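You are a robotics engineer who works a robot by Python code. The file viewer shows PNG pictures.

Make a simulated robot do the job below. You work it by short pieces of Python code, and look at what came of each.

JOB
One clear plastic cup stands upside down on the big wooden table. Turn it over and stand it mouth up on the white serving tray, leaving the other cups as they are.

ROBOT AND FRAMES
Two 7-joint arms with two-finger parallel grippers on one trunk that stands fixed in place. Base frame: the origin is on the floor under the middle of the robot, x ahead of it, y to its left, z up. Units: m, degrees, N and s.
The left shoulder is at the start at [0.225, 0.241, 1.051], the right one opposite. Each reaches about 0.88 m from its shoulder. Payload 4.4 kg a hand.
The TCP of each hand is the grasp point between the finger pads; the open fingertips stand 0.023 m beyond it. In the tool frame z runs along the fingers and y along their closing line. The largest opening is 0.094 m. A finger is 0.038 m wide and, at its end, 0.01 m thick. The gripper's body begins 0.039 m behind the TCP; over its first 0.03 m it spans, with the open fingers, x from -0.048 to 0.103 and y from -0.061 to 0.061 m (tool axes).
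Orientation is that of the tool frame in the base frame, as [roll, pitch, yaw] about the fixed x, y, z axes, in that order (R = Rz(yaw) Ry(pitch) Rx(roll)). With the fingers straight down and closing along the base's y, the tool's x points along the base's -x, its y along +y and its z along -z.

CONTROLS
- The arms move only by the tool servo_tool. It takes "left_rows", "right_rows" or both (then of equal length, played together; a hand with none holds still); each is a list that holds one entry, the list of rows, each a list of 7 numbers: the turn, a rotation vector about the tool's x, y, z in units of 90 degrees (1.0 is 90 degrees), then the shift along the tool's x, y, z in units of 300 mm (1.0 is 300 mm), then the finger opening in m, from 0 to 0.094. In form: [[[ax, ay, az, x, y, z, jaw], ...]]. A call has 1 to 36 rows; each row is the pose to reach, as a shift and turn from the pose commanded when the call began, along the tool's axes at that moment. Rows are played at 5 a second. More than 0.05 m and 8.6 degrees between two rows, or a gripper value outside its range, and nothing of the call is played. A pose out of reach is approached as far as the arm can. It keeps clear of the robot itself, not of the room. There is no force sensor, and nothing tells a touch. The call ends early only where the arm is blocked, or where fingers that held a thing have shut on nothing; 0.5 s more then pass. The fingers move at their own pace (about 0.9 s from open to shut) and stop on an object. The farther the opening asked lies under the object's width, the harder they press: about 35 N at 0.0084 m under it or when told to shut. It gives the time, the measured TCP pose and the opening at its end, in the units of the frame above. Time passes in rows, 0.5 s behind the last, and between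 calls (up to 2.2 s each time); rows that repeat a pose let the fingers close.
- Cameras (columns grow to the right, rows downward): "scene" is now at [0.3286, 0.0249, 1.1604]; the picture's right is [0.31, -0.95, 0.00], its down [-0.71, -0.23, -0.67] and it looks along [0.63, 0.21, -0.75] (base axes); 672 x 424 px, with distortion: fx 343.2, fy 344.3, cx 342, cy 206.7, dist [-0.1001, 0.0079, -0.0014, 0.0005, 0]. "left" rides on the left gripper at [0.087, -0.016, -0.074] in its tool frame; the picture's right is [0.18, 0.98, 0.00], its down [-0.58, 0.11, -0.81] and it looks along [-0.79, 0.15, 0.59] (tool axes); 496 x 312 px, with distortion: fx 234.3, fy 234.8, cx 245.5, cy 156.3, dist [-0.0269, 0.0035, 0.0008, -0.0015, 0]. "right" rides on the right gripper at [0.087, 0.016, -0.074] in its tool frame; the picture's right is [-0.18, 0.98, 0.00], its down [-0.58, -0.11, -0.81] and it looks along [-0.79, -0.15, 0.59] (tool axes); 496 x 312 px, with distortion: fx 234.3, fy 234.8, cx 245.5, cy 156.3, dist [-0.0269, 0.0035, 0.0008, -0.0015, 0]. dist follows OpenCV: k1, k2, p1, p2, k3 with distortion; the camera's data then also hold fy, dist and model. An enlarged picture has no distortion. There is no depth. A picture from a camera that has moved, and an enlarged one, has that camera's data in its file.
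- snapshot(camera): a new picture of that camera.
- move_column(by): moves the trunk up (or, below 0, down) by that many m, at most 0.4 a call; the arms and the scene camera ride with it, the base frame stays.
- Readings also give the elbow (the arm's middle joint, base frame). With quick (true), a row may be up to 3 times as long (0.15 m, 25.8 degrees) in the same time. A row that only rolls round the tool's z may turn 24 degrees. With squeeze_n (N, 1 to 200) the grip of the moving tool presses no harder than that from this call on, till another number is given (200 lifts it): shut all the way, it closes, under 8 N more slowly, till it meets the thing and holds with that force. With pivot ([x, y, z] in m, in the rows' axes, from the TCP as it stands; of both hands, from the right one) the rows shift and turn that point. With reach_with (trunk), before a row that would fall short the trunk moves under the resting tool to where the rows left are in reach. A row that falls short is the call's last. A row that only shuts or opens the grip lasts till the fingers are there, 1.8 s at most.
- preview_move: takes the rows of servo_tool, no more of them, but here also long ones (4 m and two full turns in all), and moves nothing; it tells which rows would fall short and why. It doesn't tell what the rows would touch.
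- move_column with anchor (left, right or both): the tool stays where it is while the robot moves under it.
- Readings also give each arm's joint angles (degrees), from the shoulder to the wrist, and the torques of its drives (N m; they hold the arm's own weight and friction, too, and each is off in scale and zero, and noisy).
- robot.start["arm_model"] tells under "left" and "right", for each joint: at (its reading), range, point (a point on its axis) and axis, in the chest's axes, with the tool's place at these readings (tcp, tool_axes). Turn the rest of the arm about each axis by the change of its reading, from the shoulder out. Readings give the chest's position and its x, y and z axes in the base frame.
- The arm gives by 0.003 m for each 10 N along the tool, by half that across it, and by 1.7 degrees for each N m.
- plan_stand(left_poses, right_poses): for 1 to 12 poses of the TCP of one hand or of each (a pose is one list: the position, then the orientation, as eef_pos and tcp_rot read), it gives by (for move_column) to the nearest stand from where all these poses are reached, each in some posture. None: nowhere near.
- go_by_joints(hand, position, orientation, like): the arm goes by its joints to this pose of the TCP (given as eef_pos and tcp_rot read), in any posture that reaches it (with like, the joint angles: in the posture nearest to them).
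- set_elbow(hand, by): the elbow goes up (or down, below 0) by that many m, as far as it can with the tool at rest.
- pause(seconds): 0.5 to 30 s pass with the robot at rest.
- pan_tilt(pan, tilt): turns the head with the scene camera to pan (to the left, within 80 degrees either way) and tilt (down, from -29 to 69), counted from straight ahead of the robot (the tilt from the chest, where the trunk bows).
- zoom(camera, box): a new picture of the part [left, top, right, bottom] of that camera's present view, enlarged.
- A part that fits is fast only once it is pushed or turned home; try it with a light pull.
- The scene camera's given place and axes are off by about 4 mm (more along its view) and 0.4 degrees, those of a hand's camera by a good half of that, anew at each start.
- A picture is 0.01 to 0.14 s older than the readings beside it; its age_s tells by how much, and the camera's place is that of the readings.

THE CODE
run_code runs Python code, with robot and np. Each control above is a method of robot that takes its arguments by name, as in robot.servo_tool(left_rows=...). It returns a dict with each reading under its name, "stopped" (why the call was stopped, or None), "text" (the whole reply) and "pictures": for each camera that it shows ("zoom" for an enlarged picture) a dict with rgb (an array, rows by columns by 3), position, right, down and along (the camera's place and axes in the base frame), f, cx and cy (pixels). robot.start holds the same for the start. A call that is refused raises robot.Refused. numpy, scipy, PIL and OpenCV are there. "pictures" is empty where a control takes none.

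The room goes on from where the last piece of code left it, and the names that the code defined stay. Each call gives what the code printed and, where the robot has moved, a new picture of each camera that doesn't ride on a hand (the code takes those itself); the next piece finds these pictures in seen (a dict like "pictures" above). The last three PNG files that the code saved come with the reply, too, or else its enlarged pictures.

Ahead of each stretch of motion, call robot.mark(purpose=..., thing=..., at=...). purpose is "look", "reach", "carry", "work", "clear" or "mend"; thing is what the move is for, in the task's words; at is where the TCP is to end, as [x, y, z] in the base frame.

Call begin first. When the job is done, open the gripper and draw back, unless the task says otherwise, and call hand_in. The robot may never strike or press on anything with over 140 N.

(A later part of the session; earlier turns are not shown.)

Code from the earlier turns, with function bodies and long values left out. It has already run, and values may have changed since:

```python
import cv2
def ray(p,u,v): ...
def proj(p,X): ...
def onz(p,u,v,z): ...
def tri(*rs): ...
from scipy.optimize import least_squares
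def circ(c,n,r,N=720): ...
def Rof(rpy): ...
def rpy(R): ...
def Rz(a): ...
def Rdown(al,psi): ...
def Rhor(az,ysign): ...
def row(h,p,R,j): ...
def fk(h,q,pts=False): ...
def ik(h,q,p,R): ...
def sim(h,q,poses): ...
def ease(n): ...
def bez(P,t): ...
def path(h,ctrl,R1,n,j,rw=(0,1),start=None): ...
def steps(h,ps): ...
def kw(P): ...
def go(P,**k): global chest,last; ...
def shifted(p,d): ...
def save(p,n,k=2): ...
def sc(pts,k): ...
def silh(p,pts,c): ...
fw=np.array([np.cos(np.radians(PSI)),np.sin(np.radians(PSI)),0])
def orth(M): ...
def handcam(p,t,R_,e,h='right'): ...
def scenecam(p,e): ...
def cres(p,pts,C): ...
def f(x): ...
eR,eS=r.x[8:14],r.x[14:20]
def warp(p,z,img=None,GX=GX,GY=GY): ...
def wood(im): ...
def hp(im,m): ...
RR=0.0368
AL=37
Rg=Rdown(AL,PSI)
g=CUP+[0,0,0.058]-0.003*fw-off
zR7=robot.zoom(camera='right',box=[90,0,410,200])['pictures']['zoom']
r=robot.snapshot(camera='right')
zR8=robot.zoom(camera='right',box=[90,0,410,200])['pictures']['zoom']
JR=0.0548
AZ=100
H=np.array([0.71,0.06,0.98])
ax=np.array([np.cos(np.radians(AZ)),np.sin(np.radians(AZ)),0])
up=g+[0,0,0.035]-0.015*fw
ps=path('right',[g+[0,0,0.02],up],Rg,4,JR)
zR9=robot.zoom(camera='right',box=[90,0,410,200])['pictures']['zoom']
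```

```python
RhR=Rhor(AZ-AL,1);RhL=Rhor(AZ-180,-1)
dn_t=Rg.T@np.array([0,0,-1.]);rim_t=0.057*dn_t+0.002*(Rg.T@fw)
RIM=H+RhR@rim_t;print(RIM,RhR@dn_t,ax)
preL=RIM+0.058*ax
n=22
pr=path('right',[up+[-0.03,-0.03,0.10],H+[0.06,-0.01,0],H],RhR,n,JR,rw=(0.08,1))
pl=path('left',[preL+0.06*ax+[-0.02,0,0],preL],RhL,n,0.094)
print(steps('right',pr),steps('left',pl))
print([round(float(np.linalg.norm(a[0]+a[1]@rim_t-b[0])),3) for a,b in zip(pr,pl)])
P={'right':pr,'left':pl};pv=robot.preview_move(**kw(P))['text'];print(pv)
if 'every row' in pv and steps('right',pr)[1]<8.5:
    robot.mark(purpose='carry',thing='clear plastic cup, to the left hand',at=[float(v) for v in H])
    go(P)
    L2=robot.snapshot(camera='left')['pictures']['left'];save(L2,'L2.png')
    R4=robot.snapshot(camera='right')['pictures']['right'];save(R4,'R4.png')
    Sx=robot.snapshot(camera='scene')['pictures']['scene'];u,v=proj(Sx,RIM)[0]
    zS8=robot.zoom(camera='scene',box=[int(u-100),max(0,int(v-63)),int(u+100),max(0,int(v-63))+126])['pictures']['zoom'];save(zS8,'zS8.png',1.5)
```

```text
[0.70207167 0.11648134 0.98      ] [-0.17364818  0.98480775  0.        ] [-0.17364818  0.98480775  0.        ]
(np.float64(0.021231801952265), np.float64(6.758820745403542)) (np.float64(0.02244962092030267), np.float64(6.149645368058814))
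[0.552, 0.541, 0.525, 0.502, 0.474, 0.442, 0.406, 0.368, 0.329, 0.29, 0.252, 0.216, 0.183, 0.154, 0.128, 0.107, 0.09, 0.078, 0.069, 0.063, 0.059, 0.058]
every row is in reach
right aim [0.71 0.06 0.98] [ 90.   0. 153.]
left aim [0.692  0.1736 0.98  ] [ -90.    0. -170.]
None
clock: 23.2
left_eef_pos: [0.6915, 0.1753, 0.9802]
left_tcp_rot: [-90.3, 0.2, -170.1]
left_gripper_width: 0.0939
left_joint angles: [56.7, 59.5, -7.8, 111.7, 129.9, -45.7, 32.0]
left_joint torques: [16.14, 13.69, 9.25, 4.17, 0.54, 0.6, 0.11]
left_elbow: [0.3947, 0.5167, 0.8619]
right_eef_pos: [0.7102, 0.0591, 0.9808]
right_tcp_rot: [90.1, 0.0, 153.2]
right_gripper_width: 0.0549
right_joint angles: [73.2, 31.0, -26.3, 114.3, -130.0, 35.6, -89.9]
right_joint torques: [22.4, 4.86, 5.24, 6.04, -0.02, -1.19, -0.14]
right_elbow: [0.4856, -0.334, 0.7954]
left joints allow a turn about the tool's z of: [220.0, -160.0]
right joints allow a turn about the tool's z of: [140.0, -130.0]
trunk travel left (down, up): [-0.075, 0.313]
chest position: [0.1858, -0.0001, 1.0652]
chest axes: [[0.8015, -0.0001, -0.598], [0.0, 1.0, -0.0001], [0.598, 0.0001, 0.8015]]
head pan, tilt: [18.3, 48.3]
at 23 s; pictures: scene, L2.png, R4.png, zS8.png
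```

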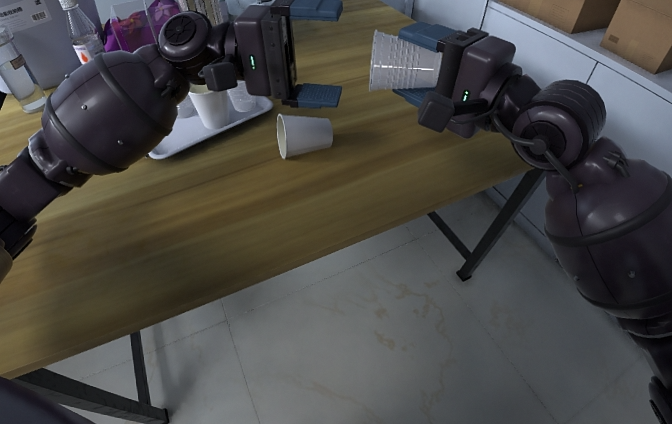

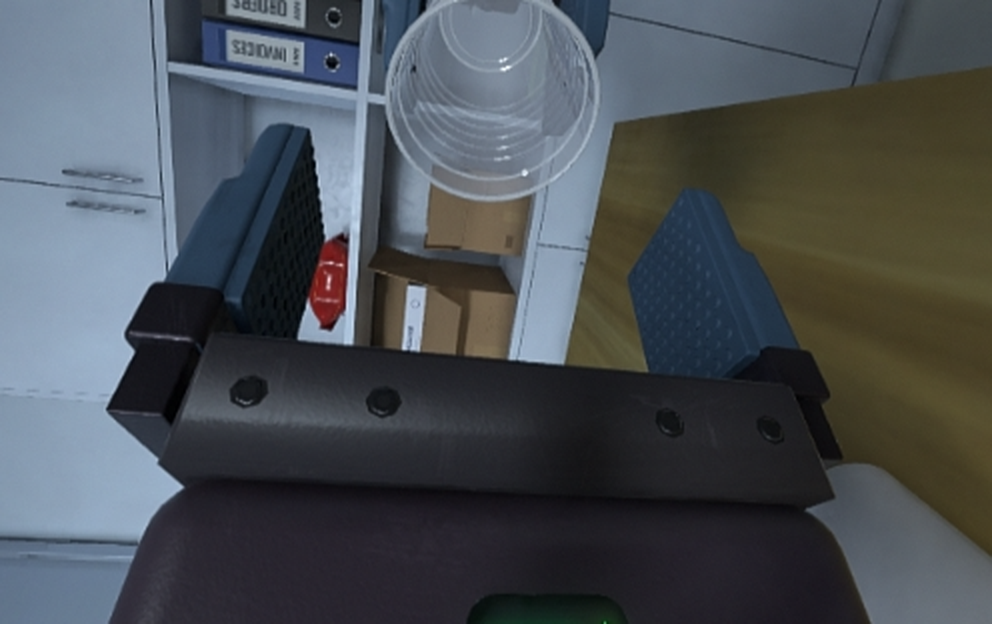

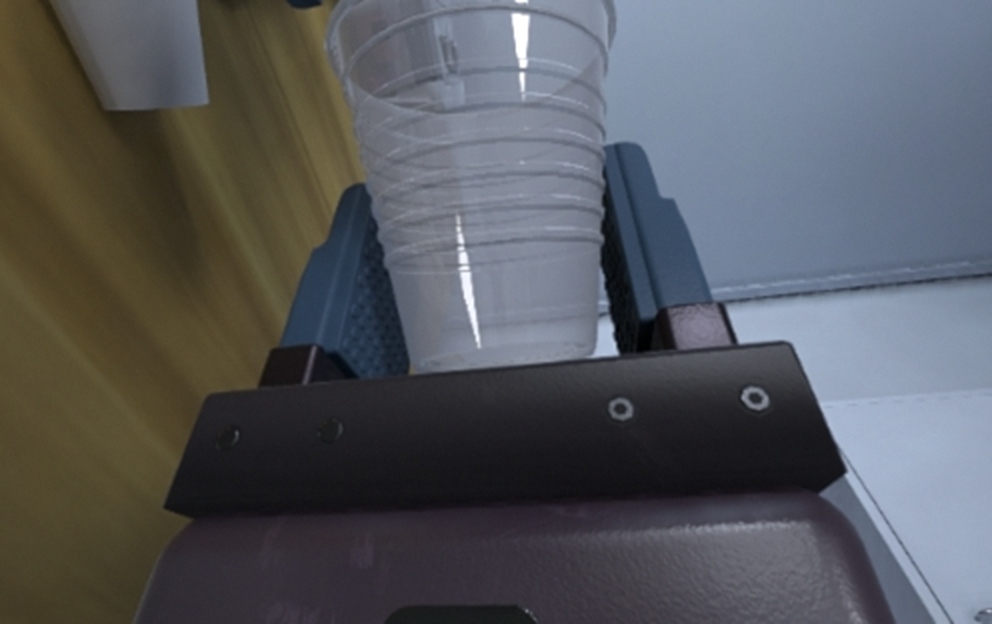

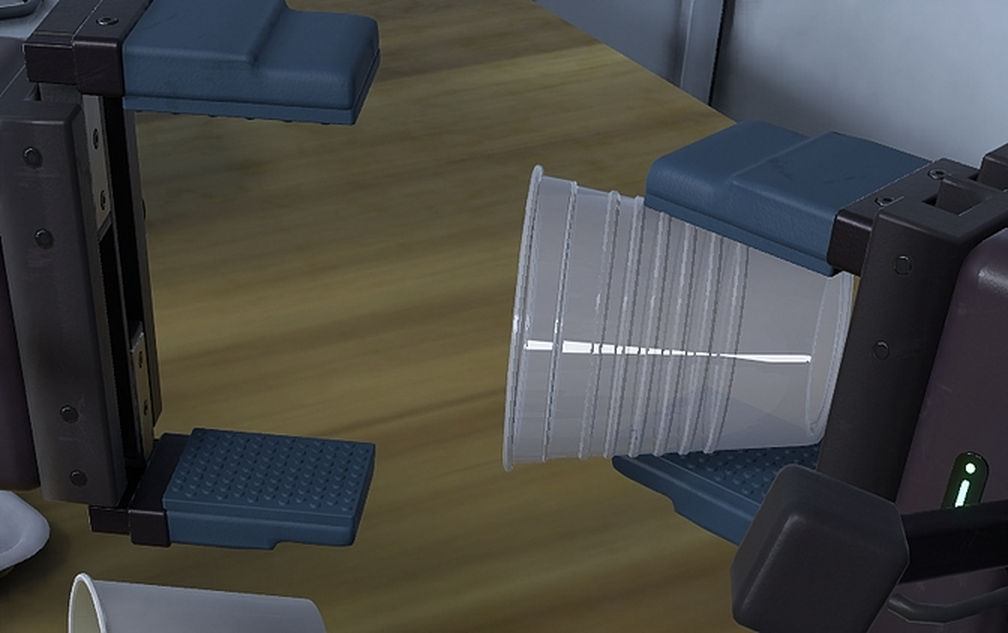

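```python
zL3=robot.zoom(camera='left',box=[160,0,335,110])['pictures']['zoom'];save(zL3,'zL3.png',2)
zL4=robot.zoom(camera='left',box=[110,20,390,190])['pictures']['zoom'];save(zL4,'zL4.png',2)
zR10=robot.zoom(camera='right',box=[90,0,410,200])['pictures']['zoom'];save(zR10,'zR10.png',2)
print(RhL.T@(zL3['position']-preL),(RhL.T@np.stack([zL3[k] for k in('right','down','along')],1)).T.round(3))
```

```text
[ 0.08648035 -0.0163     -0.07505726] [[ 0.181  0.984 -0.002]
 [-0.583  0.105 -0.806]
 [-0.792  0.147  0.592]]
at 23 s; pictures: zL3.png, zL4.png, zR10.png
```

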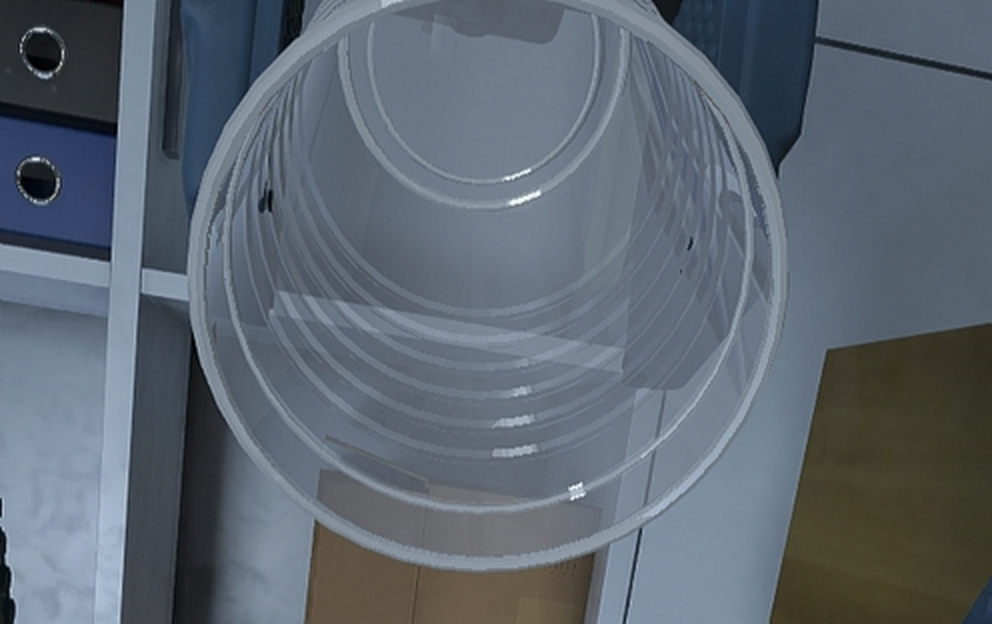

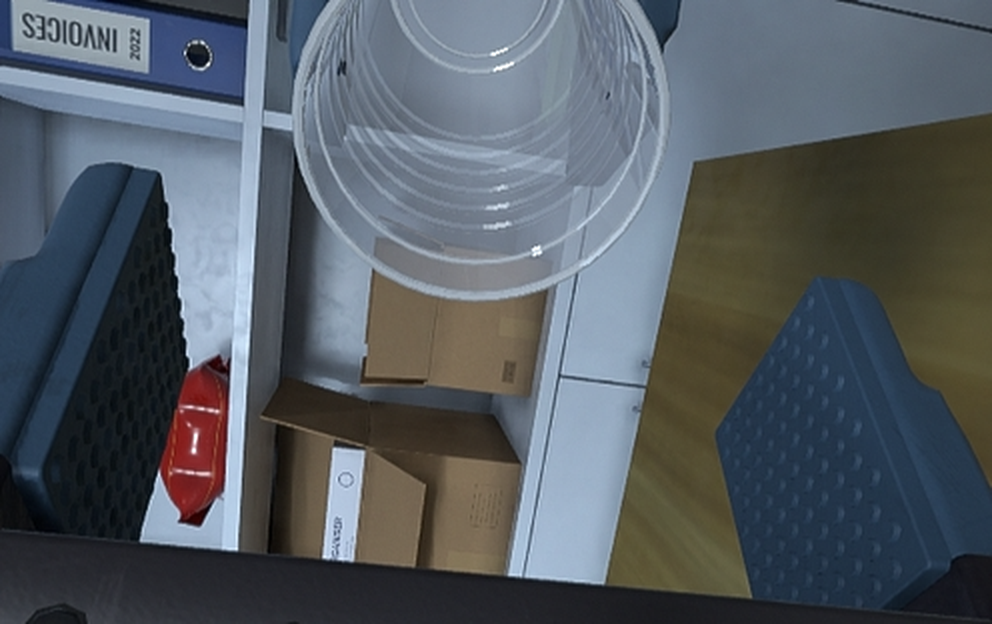

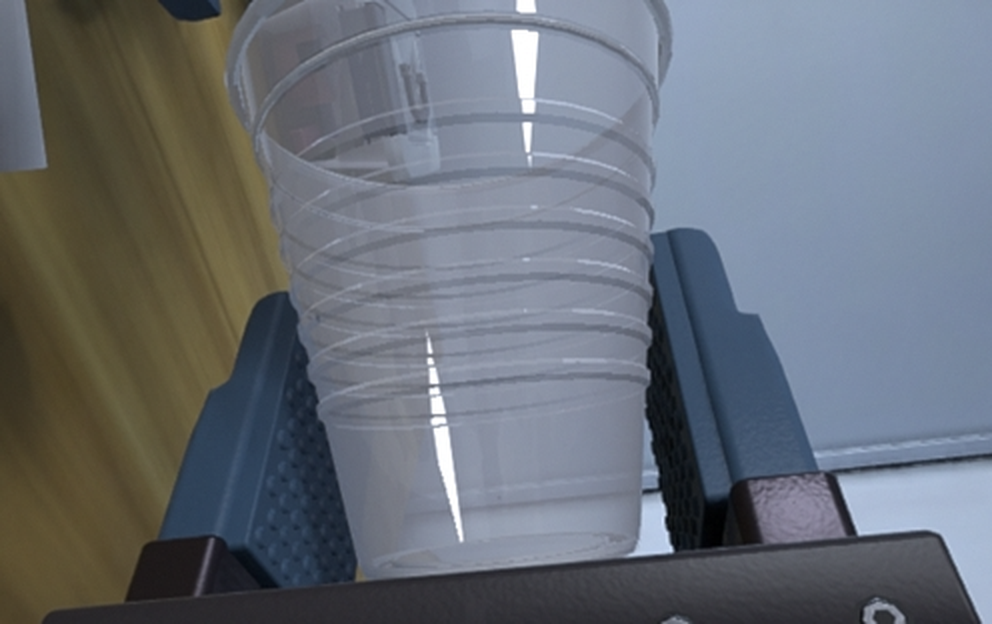

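```python
obsL=np.array(sc([(160,171),(189,368),(819,277),(716,435)],2))
I3=np.eye(3);Z3=np.zeros(3)
TL=np.array([[xx,y,0.023] for y in(-.047,.047) for xx in (.0175,-.0175)])
r=least_squares(lambda e:np.r_[(proj(handcam(zL4,Z3,I3,e,'left'),TL)-obsL).ravel()/1.5,e[:3]/.0025,e[3:]/.004],np.zeros(6),x_scale=.01);eL=r.x;print(eL.round(4),r.fun.round(1))
rimL=sc([(188,270),(197,190),(235,105),(300,38),(360,3),(650,12),(715,68),(765,150),(789,260),(775,365),(720,467),(620,545),(490,572),(360,548),(260,477),(203,370)],2)
def ell(c,a,b,N=180):
    t=np.linspace(0,2*np.pi,N,endpoint=False);return np.array(c)+np.stack([a*np.cos(t),b*np.sin(t),0*t],1)
V=handcam(zL3,Z3,I3,eL,'left')
r=least_squares(lambda x:cres(V,rimL,ell(x[:3],RR,x[3])),[0,0,.058,.035],x_scale=.01);print('rim in left tool',r.x.round(4),r.fun.round(1))
rimLt=r.x[:3]
# scene check
obsS=np.array(sc([(356,123),(381,52),(353,517),(376,444)],1.5))
for e in (np.zeros(6),eS):
    V=scenecam(zS8,e);print(proj(V,preL+TL@RhL.T).round(1)-obsS)
    C=proj(V,preL+ell(rimLt,RR,r.x[3])@RhL.T);print(C[C[:,1].argmin()]-sc([(540,165)],1.5)[0],C[C[:,1].argmax()]-sc([(508,471)],1.5)[0])
```

```text
[-0.0014 -0.0012 -0.0004  0.      0.0013  0.0003] [-0.   1.2 -0.9 -1.6 -0.3  1.1  1.2 -1.1 -0.6 -0.5 -0.1  0.   0.3  0.1]
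rim in left tool [ 0.0022 -0.0011  0.0684  0.035 ] [ 1.3 -0.7 -1.8 -0.6  0.8 -0.7  0.2  1.3  1.  -0.3 -1.7 -1.6  1.1  0.2
 -0.4  1.7]
[[-7.76666667 11.56666667]
 [-8.43333333 20.4       ]
 [-2.26666667  6.9       ]
 [-4.4         9.66666667]]
[12.12698608  0.37034112] [12.90106156  9.04709683]
[[ 2.23333333  7.06666667]
 [ 1.26666667 16.9       ]
 [ 5.33333333 -2.7       ]
 [ 3.3         1.36666667]]
[18.45910493 -3.60327401] [18.23897228  0.46865176]
at 23 s; pictures: none, as the robot has not moved
```

```python
RR=0.0353
H2=H-RhL@np.array([0.005,-0.0015,0.056])
pr=path('right',[H2],RhR,6,JR)+[(H2,RhR,JR)]
pl=[(preL,RhL,j) for j in (.094,.094,.090,.086,.082,.078,.074)]
P={'right':pr,'left':pl};pv=robot.preview_move(**kw(P))['text'];print(pv)
if 'every row' in pv:
    robot.mark(purpose='carry',thing='clear plastic cup, to the left hand',at=[float(v) for v in H2])
    go(P)
    zL5=robot.zoom(camera='left',box=[110,20,390,200])['pictures']['zoom'];save(zL5,'zL5.png',2)
    zR11=robot.zoom(camera='right',box=[90,0,410,200])['pictures']['zoom'];save(zR11,'zR11.png',2)
    SB=[250,5,420,112]
    zS9=robot.zoom(camera='scene',box=SB)['pictures']['zoom'];save(zS9,'zS9.png',1.5)
```

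```text
every row is in reach
right aim [0.7052 0.116  0.9785] [ 90.   0. 153.]
left aim [0.692  0.1736 0.98  ] [ -90.    0. -170.]
None
clock: 25.0
left_eef_pos: [0.6914, 0.1753, 0.9801]
left_tcp_rot: [-90.3, 0.2, -170.0]
left_gripper_width: 0.0743
left_joint angles: [56.7, 59.5, -7.8, 111.7, 129.8, -45.7, 32.1]
left_joint torques: [15.47, 13.73, 9.25, 3.75, 0.55, 0.59, 0.02]
left_elbow: [0.3947, 0.5167, 0.8619]
right_eef_pos: [0.7049, 0.1155, 0.9783]
right_tcp_rot: [90.0, 0.0, 153.2]
right_gripper_width: 0.0549
right_joint angles: [75.6, 22.9, -28.9, 110.6, -138.1, 37.4, -87.9]
right_joint torques: [22.52, 2.31, 5.08, 6.97, 0.04, -1.16, -0.07]
right_elbow: [0.4898, -0.2806, 0.7887]
left joints allow a turn about the tool's z of: [220.0, -160.0]
right joints allow a turn about the tool's z of: [100.0, -130.0]
trunk travel left (down, up): [-0.075, 0.313]
chest position: [0.1857, -0.0002, 1.0652]
chest axes: [[0.8015, 0.0, -0.5979], [0.0, 1.0, 0.0], [0.5979, 0.0, 0.8015]]
head pan, tilt: [18.3, 48.3]
at 25 s; pictures: scene, zL5.png, zR11.png, zS9.png
```

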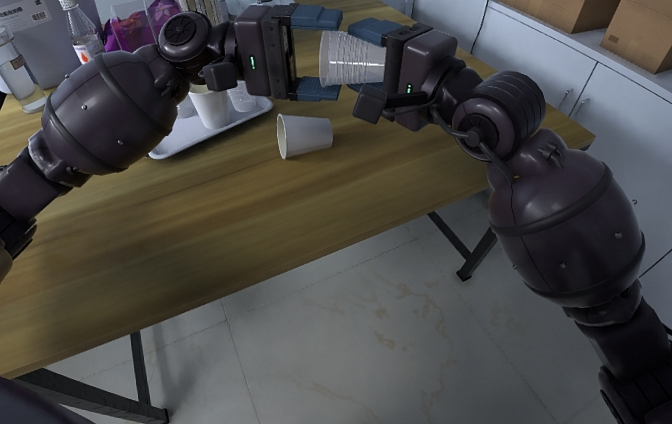

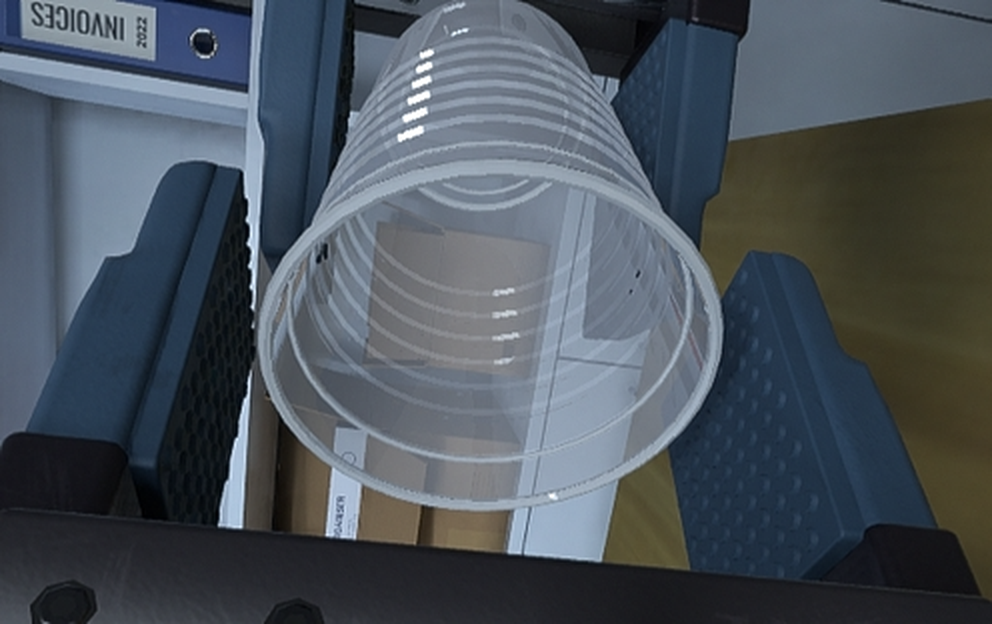

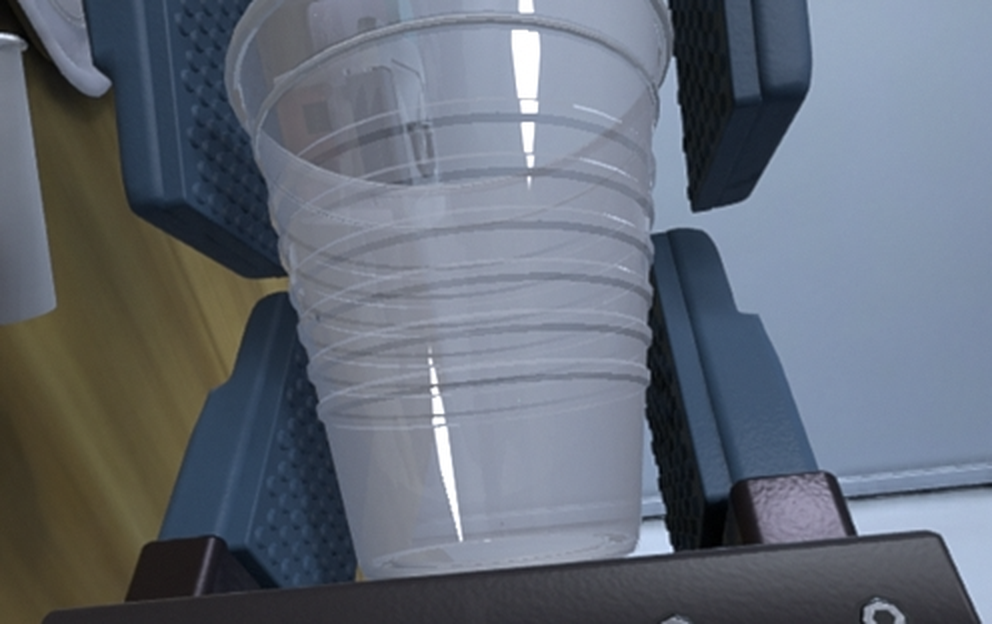

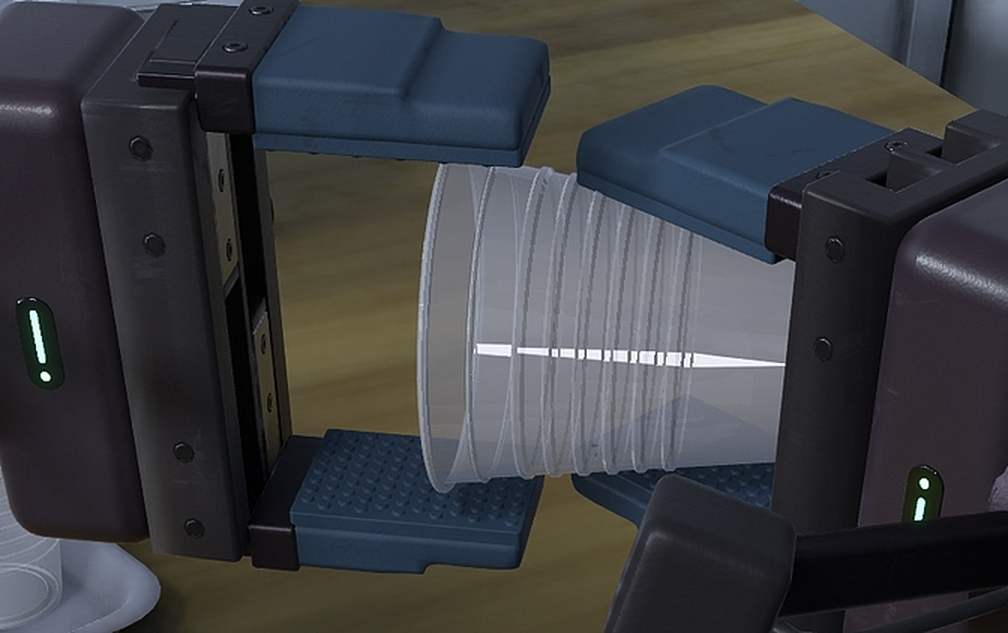

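```python
rimL5=sc([(257,325),(270,275),(310,224),(380,181),(490,158),(590,175),(670,220),(712,280),(723,335),(705,400),(650,463),(570,500),(490,511),(400,498),(320,455),(272,392)],2)
d=np.array([0.005,-0.0015,0.056])
def f(x): return cres(handcam(zL3,Z3,I3,eL,'left'),rimL,ell(x[:3]+d,x[4],x[3]))+cres(handcam(zL5,Z3,I3,eL,'left'),rimL5,ell(x[:3],x[4],x[3]))
r=least_squares(f,[0,0,.005,.034,.035],x_scale=.01);print('rim in left tool',r.x.round(4),np.sqrt(np.mean(r.fun**2)))
if abs(r.x[0])<0.005 and abs(r.x[1])<0.002 and abs(r.x[3]-0.0337)<0.0012:
    JL=0.066
    robot.mark(purpose='reach',thing='clear plastic cup, rim, with the left hand',at=[float(v) for v in preL])
    go({'left':[(preL,RhL,JL)]},squeeze_n=6)
    zL6=robot.zoom(camera='left',box=[110,20,390,200])['pictures']['zoom'];save(zL6,'zL6.png',2)
    zR12=robot.zoom(camera='right',box=[90,0,410,200])['pictures']['zoom'];save(zR12,'zR12.png',2)
    zS10=robot.zoom(camera='scene',box=SB)['pictures']['zoom'];save(zS10,'zS10.png',1.5)
```

```text
rim in left tool [-0.0002  0.      0.0078  0.0339  0.0357] 1.310836333165961
left aim [0.692  0.1736 0.98  ] [ -90.    0. -170.]
None
clock: 25.6
left_eef_pos: [0.6915, 0.1753, 0.98]
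left_tcp_rot: [-90.3, 0.2, -170.0]
left_gripper_width: 0.0678
left_joint angles: [56.7, 59.5, -7.8, 111.7, 129.8, -45.7, 32.1]
left_joint torques: [15.97, 13.66, 9.3, 4.22, 0.5, 0.62, 0.07]
left_elbow: [0.3947, 0.5167, 0.8619]
right_eef_pos: [0.7048, 0.1153, 0.9782]
right_tcp_rot: [90.1, 0.0, 153.2]
right_gripper_width: 0.0549
right_joint angles: [75.6, 22.9, -28.9, 110.6, -138.1, 37.4, -87.9]
right_joint torques: [22.27, 3.01, 4.39, 6.32, 0.09, -1.3, -0.02]
right_elbow: [0.4891, -0.2779, 0.7891]
left joints allow a turn about the tool's z of: [220.0, -160.0]
trunk travel left (down, up): [-0.075, 0.313]
chest position: [0.1857, -0.0002, 1.0652]
chest axes: [[0.8015, 0.0, -0.598], [0.0, 1.0, 0.0], [0.598, 0.0, 0.8015]]
head pan, tilt: [18.3, 48.3]
at 26 s; pictures: scene, zL6.png, zR12.png, zS10.png
```

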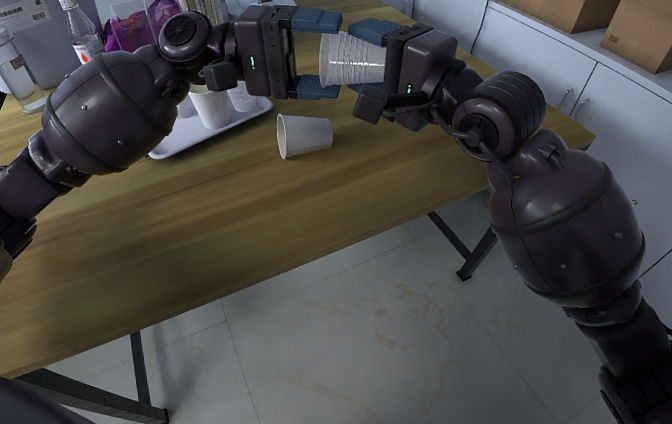

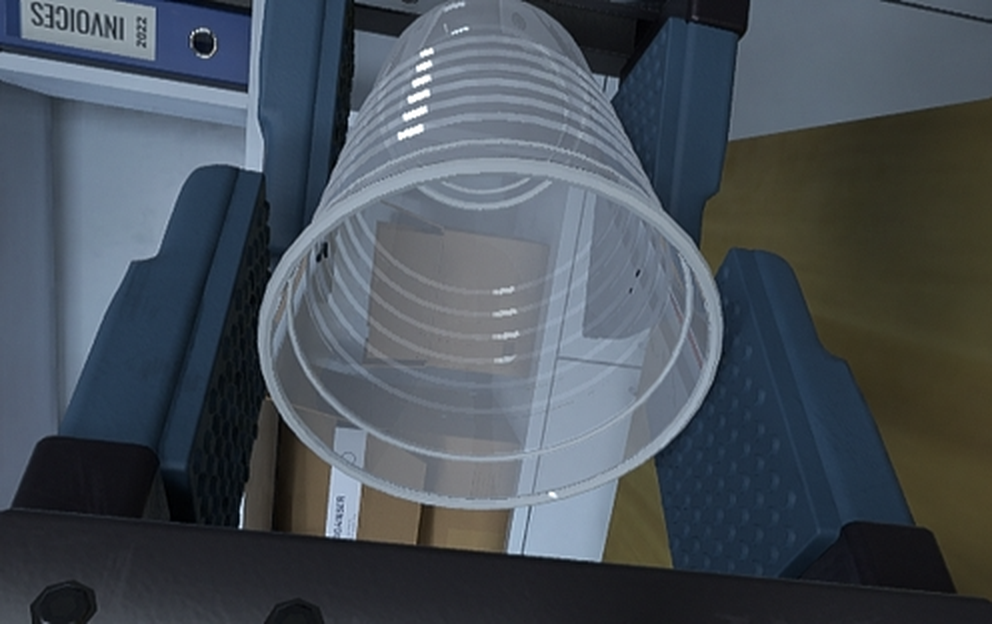

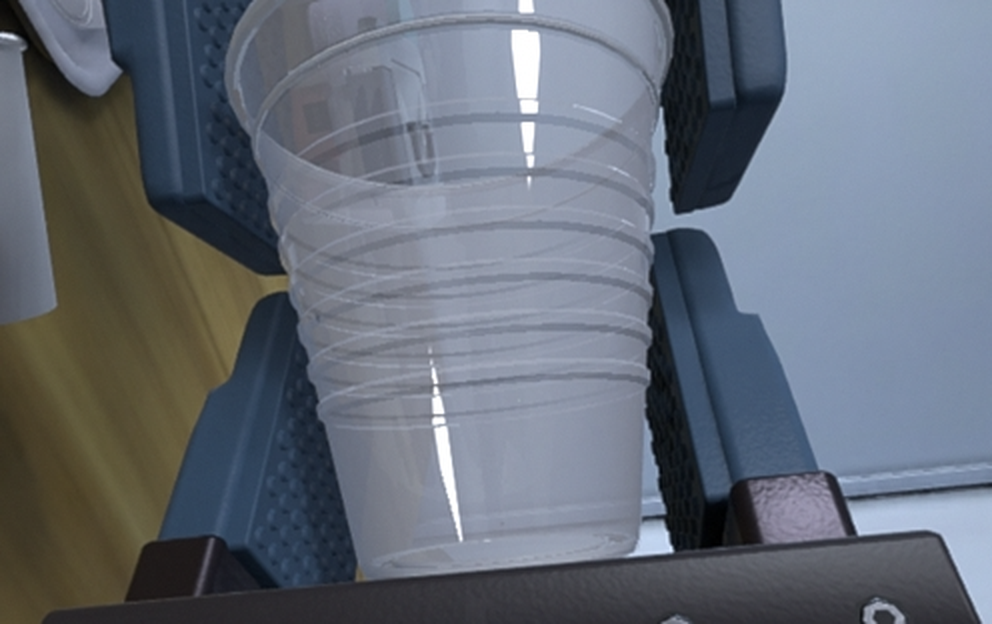

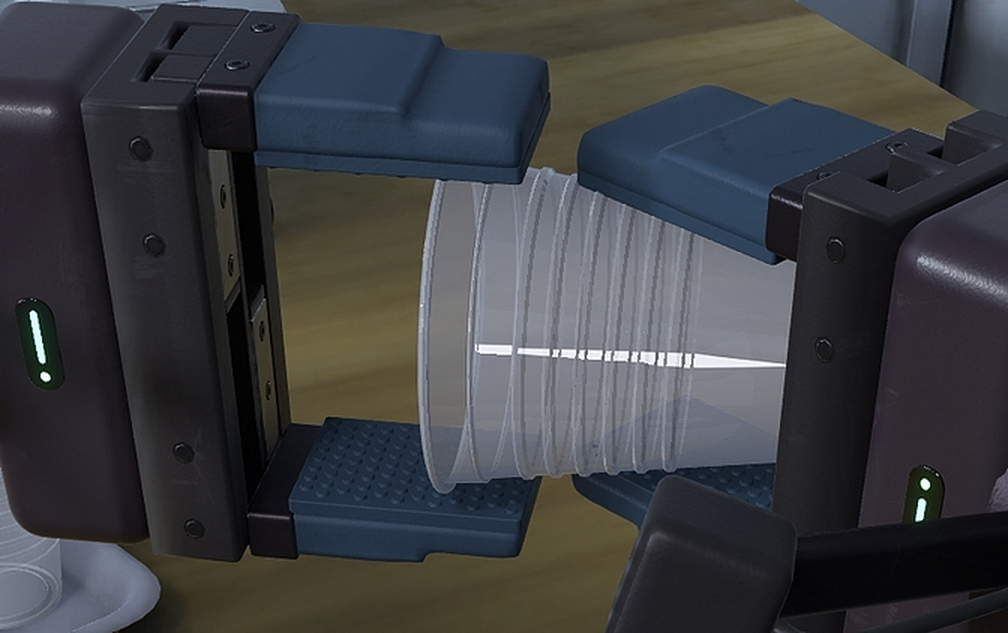

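```python
r=robot.pause(seconds=0.5);print(r['left_gripper_width'],r['right_gripper_width'],r['clock'])
zL7=robot.zoom(camera='left',box=[110,20,390,200])['pictures']['zoom'];save(zL7,'zL7.png',2)
zR13=robot.zoom(camera='right',box=[90,0,410,200])['pictures']['zoom'];save(zR13,'zR13.png',2)
```

```text
0.0678 0.0549 26.1
at 26 s; pictures: scene, zL7.png, zR13.png
```

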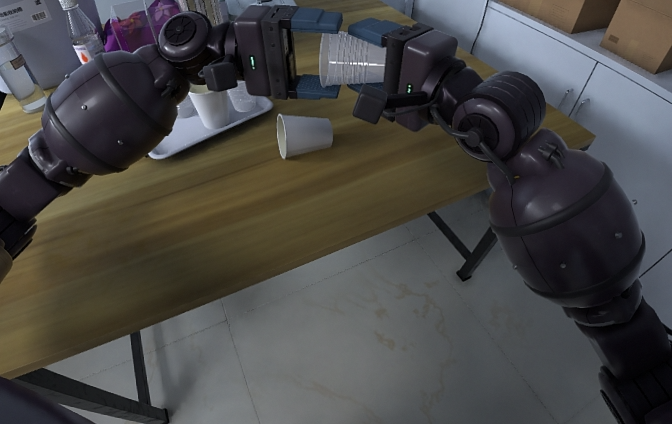

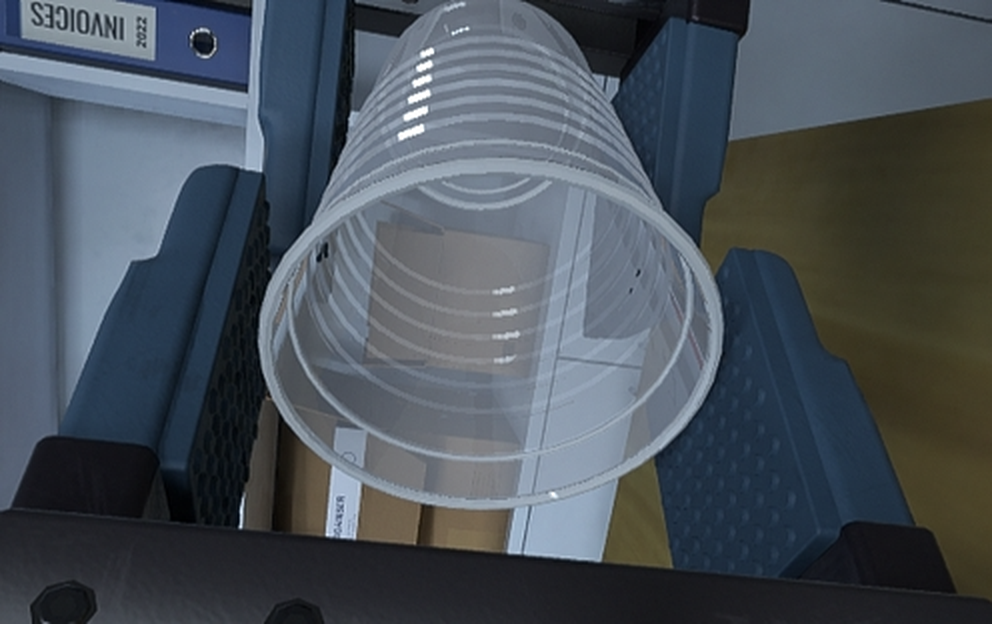

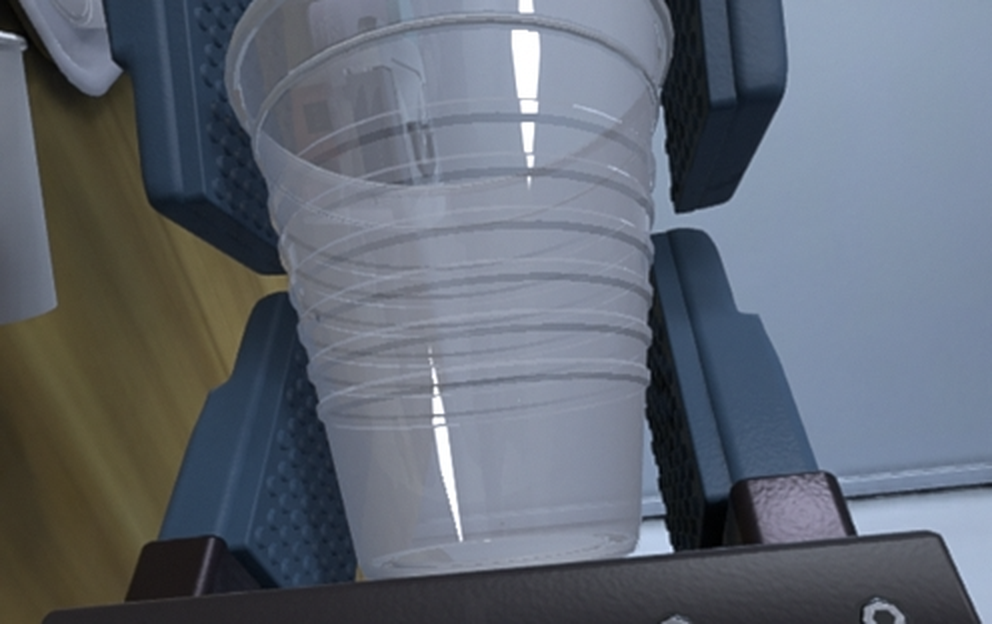

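```python
r=robot.servo_tool(**kw({'left':[(preL,RhL,JL)]*2}));print(r['stopped'],r['left_gripper_width'],r['right_gripper_width'],r['clock'])
zL8=robot.zoom(camera='left',box=[110,20,390,200])['pictures']['zoom'];save(zL8,'zL8.png',2)
zR14=robot.zoom(camera='right',box=[90,0,410,200])['pictures']['zoom'];save(zR14,'zR14.png',2)
```

```text
None 0.0651 0.0549 26.6
at 27 s; pictures: scene, zL8.png, zR14.png
```

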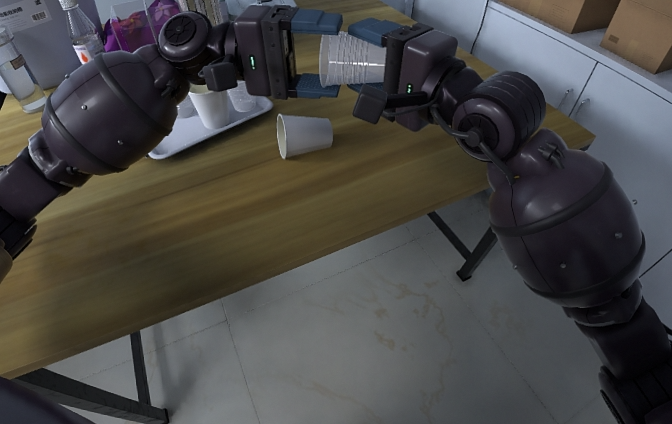

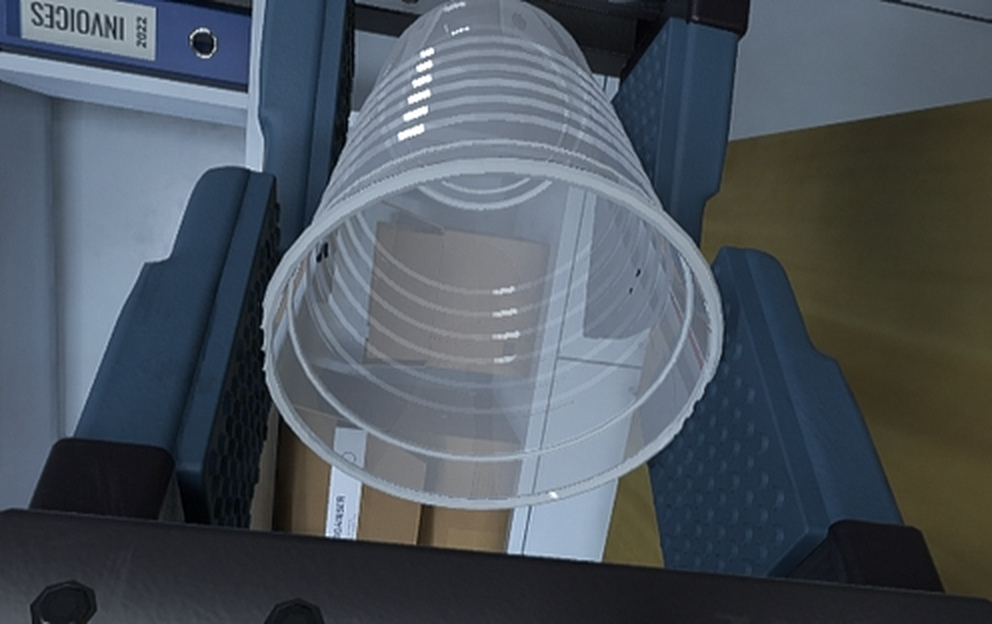

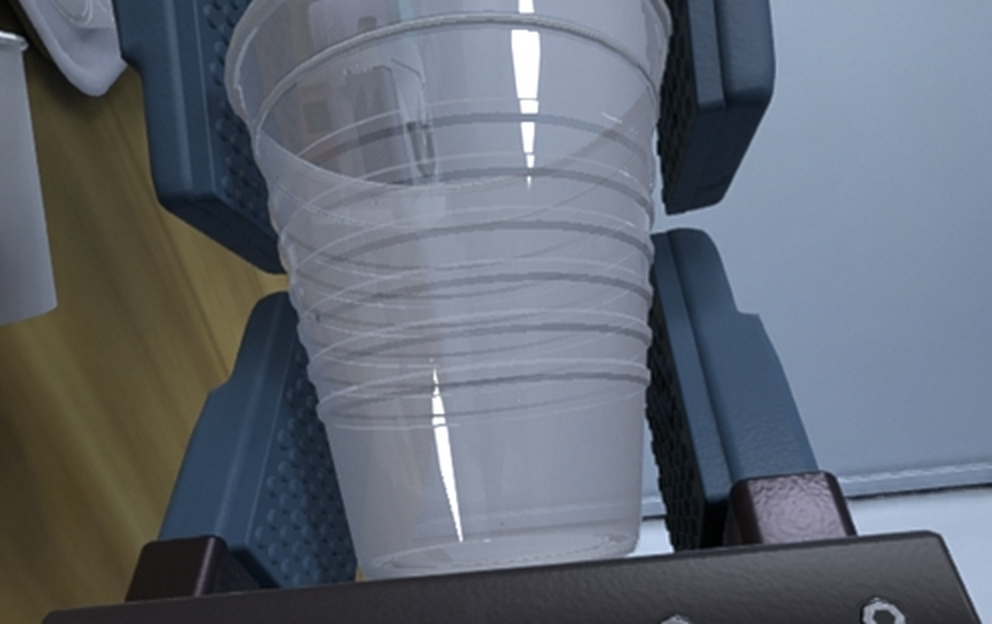

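```python
def gray(p): return cv2.GaussianBlur(p['rgb'].astype(np.float32).mean(2),(0,0),1.0)
def shift(a,b,box):
    x0,y0,x1,y1=[v//2 for v in box];A=gray(a)[y0:y1,x0:x1];B=gray(b)
    W=np.array([[1,0,x0],[0,1,y0]],np.float32)
    try: cc,W=cv2.findTransformECC(A,B,W,cv2.MOTION_TRANSLATION,(3,100,1e-6),None,1)
    except Exception as e: return None
    return (round(float(W[0,2]-x0),2),round(float(W[1,2]-y0),2))
print('right cam')
for nm,box in dict(rimL=(245,5,330,110),rimR=(580,5,660,100),midL=(300,200,400,300),midR=(570,180,650,300),baseR=(580,480,660,550)).items():
    print(nm,[shift(zR11,b,box) for b in (zR10,zR12,zR13,zR14)])
print('left cam')
for nm,box in dict(rimTL=(320,160,420,240),rimTR=(580,160,680,240),rimBL=(290,400,400,505),rimBR=(560,420,640,505),rfinger=(660,10,760,220),bg=(30,10,240,90)).items():
    print(nm,[shift(zL5,b,box) for b in (zL6,zL7,zL8)])
```

```text
right cam
rimL [(3.35, -2.5), (0.11, -0.02), (0.15, -0.07), (0.14, -0.03)]
rimR [(0.99, 0.55), (-0.63, -0.41), (-0.53, -0.36), (-1.3, -0.73)]
midL [(-0.4, 0.26), (0.06, -0.01), (0.04, -0.01), (0.07, -0.01)]
midR [(-0.01, 0.0), (0.03, -0.02), (0.02, -0.05), (0.01, -0.02)]
baseR [(-0.05, 0.05), (0.01, 0.01), (-0.01, 0.0), (-0.01, -0.04)]
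left cam
rimTL [(-0.01, -0.76), (0.28, -0.65), (0.24, -0.63)]
rimTR [(-0.13, -0.93), (0.08, -0.82), (0.05, -0.86)]
rimBL [(0.01, -0.54), (0.08, -0.73), (0.06, -0.71)]
rimBR [(0.03, -0.64), (0.03, -0.55), (0.06, -0.61)]
rfinger [(-0.04, -0.55), (0.12, -0.48), (0.12, -0.5)]
bg [(-0.18, -0.09), (-0.13, -0.08), (-0.13, -0.08)]
at 27 s; pictures: none, as the robot has not moved
```

```python
JL=0.062
r=robot.servo_tool(**kw({'left':[(preL,RhL,JL)]*2}));print(r['stopped'],r['left_gripper_width'],r['right_gripper_width'],r['clock'])
zL9=robot.zoom(camera='left',box=[110,20,390,200])['pictures']['zoom'];save(zL9,'zL9.png',2)
zR15=robot.zoom(camera='right',box=[90,0,410,200])['pictures']['zoom'];save(zR15,'zR15.png',2)
for nm,box in dict(rimL=(245,5,330,110),rimR=(580,5,640,100),midL=(300,200,400,300),midR=(570,180,650,300),baseR=(580,480,660,550)).items():
    print(nm,shift(zR14,zR15,box))
for nm,box in dict(rimTL=(320,160,420,240),rimTR=(580,160,680,240),rimBL=(290,400,400,505),rimBR=(560,420,640,505)).items():
    print(nm,shift(zL8,zL9,box))
```

```text
stopped in row 2 (right hand): the held thing left the tool; the commanded pose is now the measured one 0.0622 0.054 27.4
rimL (0.56, -0.31)
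rimR (-4.03, -0.73)
midL (0.79, -0.2)
midR (-1.4, 0.38)
baseR (-0.75, 0.02)
rimTL (-0.01, -0.33)
rimTR (-1.8, -0.4)
rimBL (-0.2, -0.21)
rimBR (-0.11, -1.43)
at 27 s; pictures: scene, zL9.png, zR15.png
```

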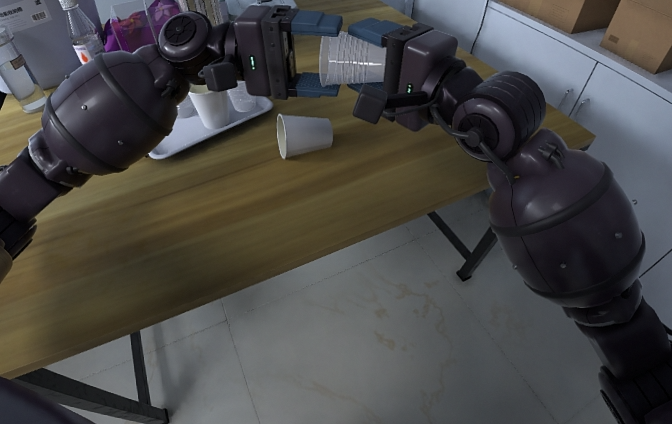

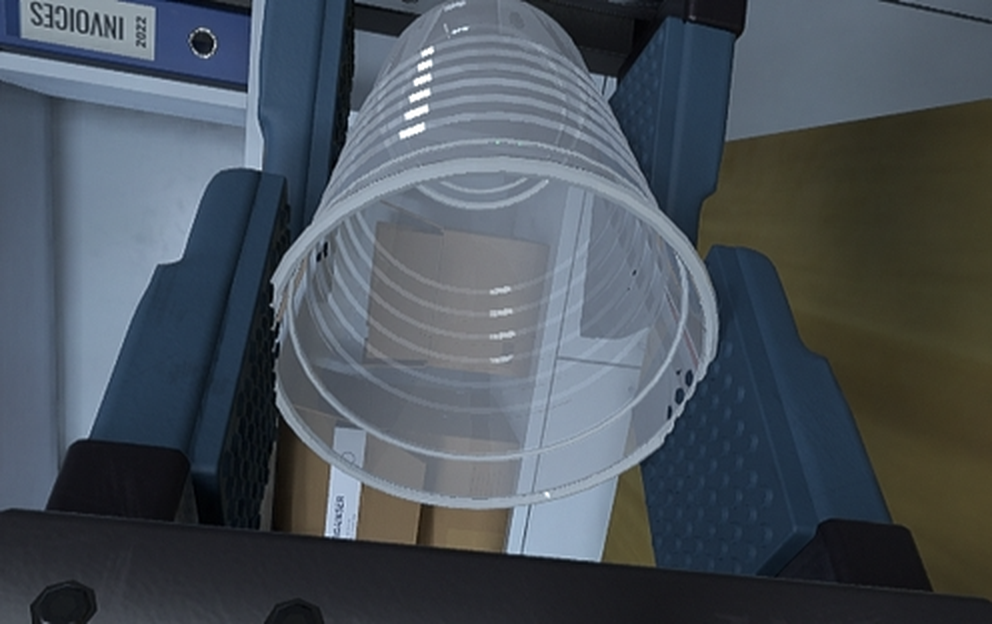

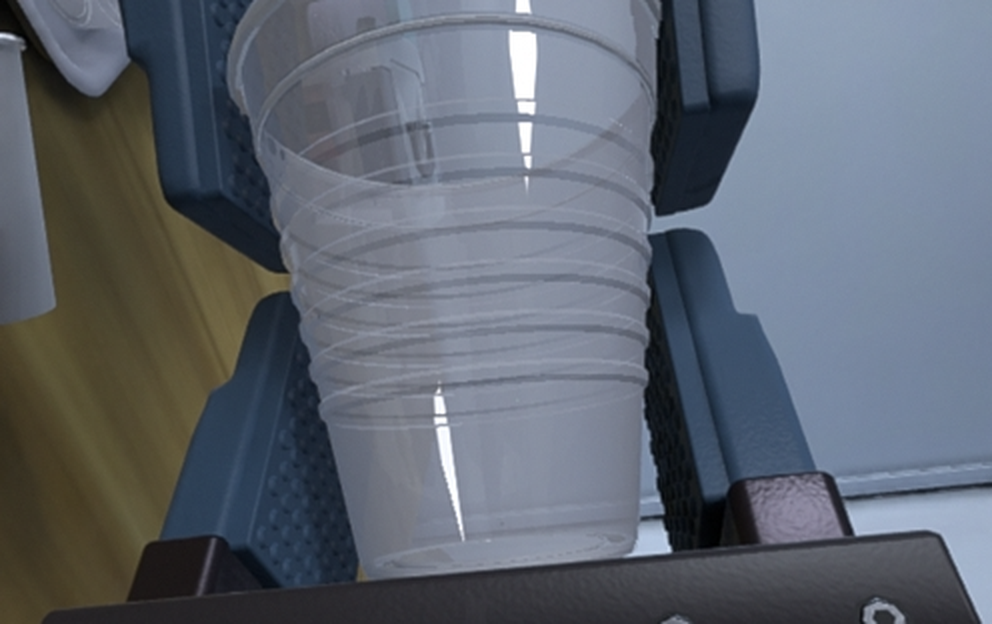

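```python
zr=RhR[:,2];back=H2-0.16*zr+[0,-0.06,0.01]
pr=[(H2,RhR,0.078)]+path('right',[H2-0.05*zr-0.03*ax,back],RhR,10,0.094)
print(steps('right',pr))
P={'right':pr};pv=robot.preview_move(**kw(P))['text'];print(pv)
if 'every row' in pv:
    robot.mark(purpose='clear',thing='clear plastic cup, now in the left hand',at=[float(v) for v in back])
    go(P)
    zL10=robot.zoom(camera='left',box=[110,0,390,180])['pictures']['zoom'];save(zL10,'zL10.png',2)
    zS11=robot.zoom(camera='scene',box=SB)['pictures']['zoom'];save(zS11,'zS11.png',1.5)
    R5=robot.snapshot(camera='right')['pictures']['right'];save(R5,'R5.png')
```

```text
(np.float64(0.0332933099324109), np.float64(3.066835632799476e-15))
every row is in reach
right aim [ 0.6326 -0.0865  0.9885] [ 90.   0. 153.]
None
clock: 30.6
left_eef_pos: [0.6915, 0.1751, 0.9799]
left_tcp_rot: [-90.3, 0.2, -170.1]
left_gripper_width: 0.0623
left_joint angles: [56.7, 59.5, -7.8, 111.7, 129.8, -45.7, 32.1]
left_joint torques: [16.24, 13.89, 9.24, 4.03, 0.49, 0.7, 0.09]
left_elbow: [0.3947, 0.5167, 0.8619]
right_eef_pos: [0.635, -0.087, 0.9871]
right_tcp_rot: [90.0, 0.0, 153.2]
right_gripper_width: 0.0942
right_joint angles: [55.8, 52.3, -13.3, 133.1, -113.1, 30.9, -92.2]
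right_joint torques: [14.7, 10.55, 5.23, 4.08, 0.01, -1.35, -0.04]
right_elbow: [0.3918, -0.4848, 0.8235]
right joints allow a turn about the tool's z of: [290.0, -140.0]
trunk travel left (down, up): [-0.075, 0.313]
chest position: [0.1856, -0.0003, 1.0652]
chest axes: [[0.8015, 0.0001, -0.5979], [0.0, 1.0, 0.0001], [0.5979, -0.0001, 0.8015]]
head pan, tilt: [18.3, 48.3]
at 31 s; pictures: scene, zL10.png, zS11.png, R5.png
```

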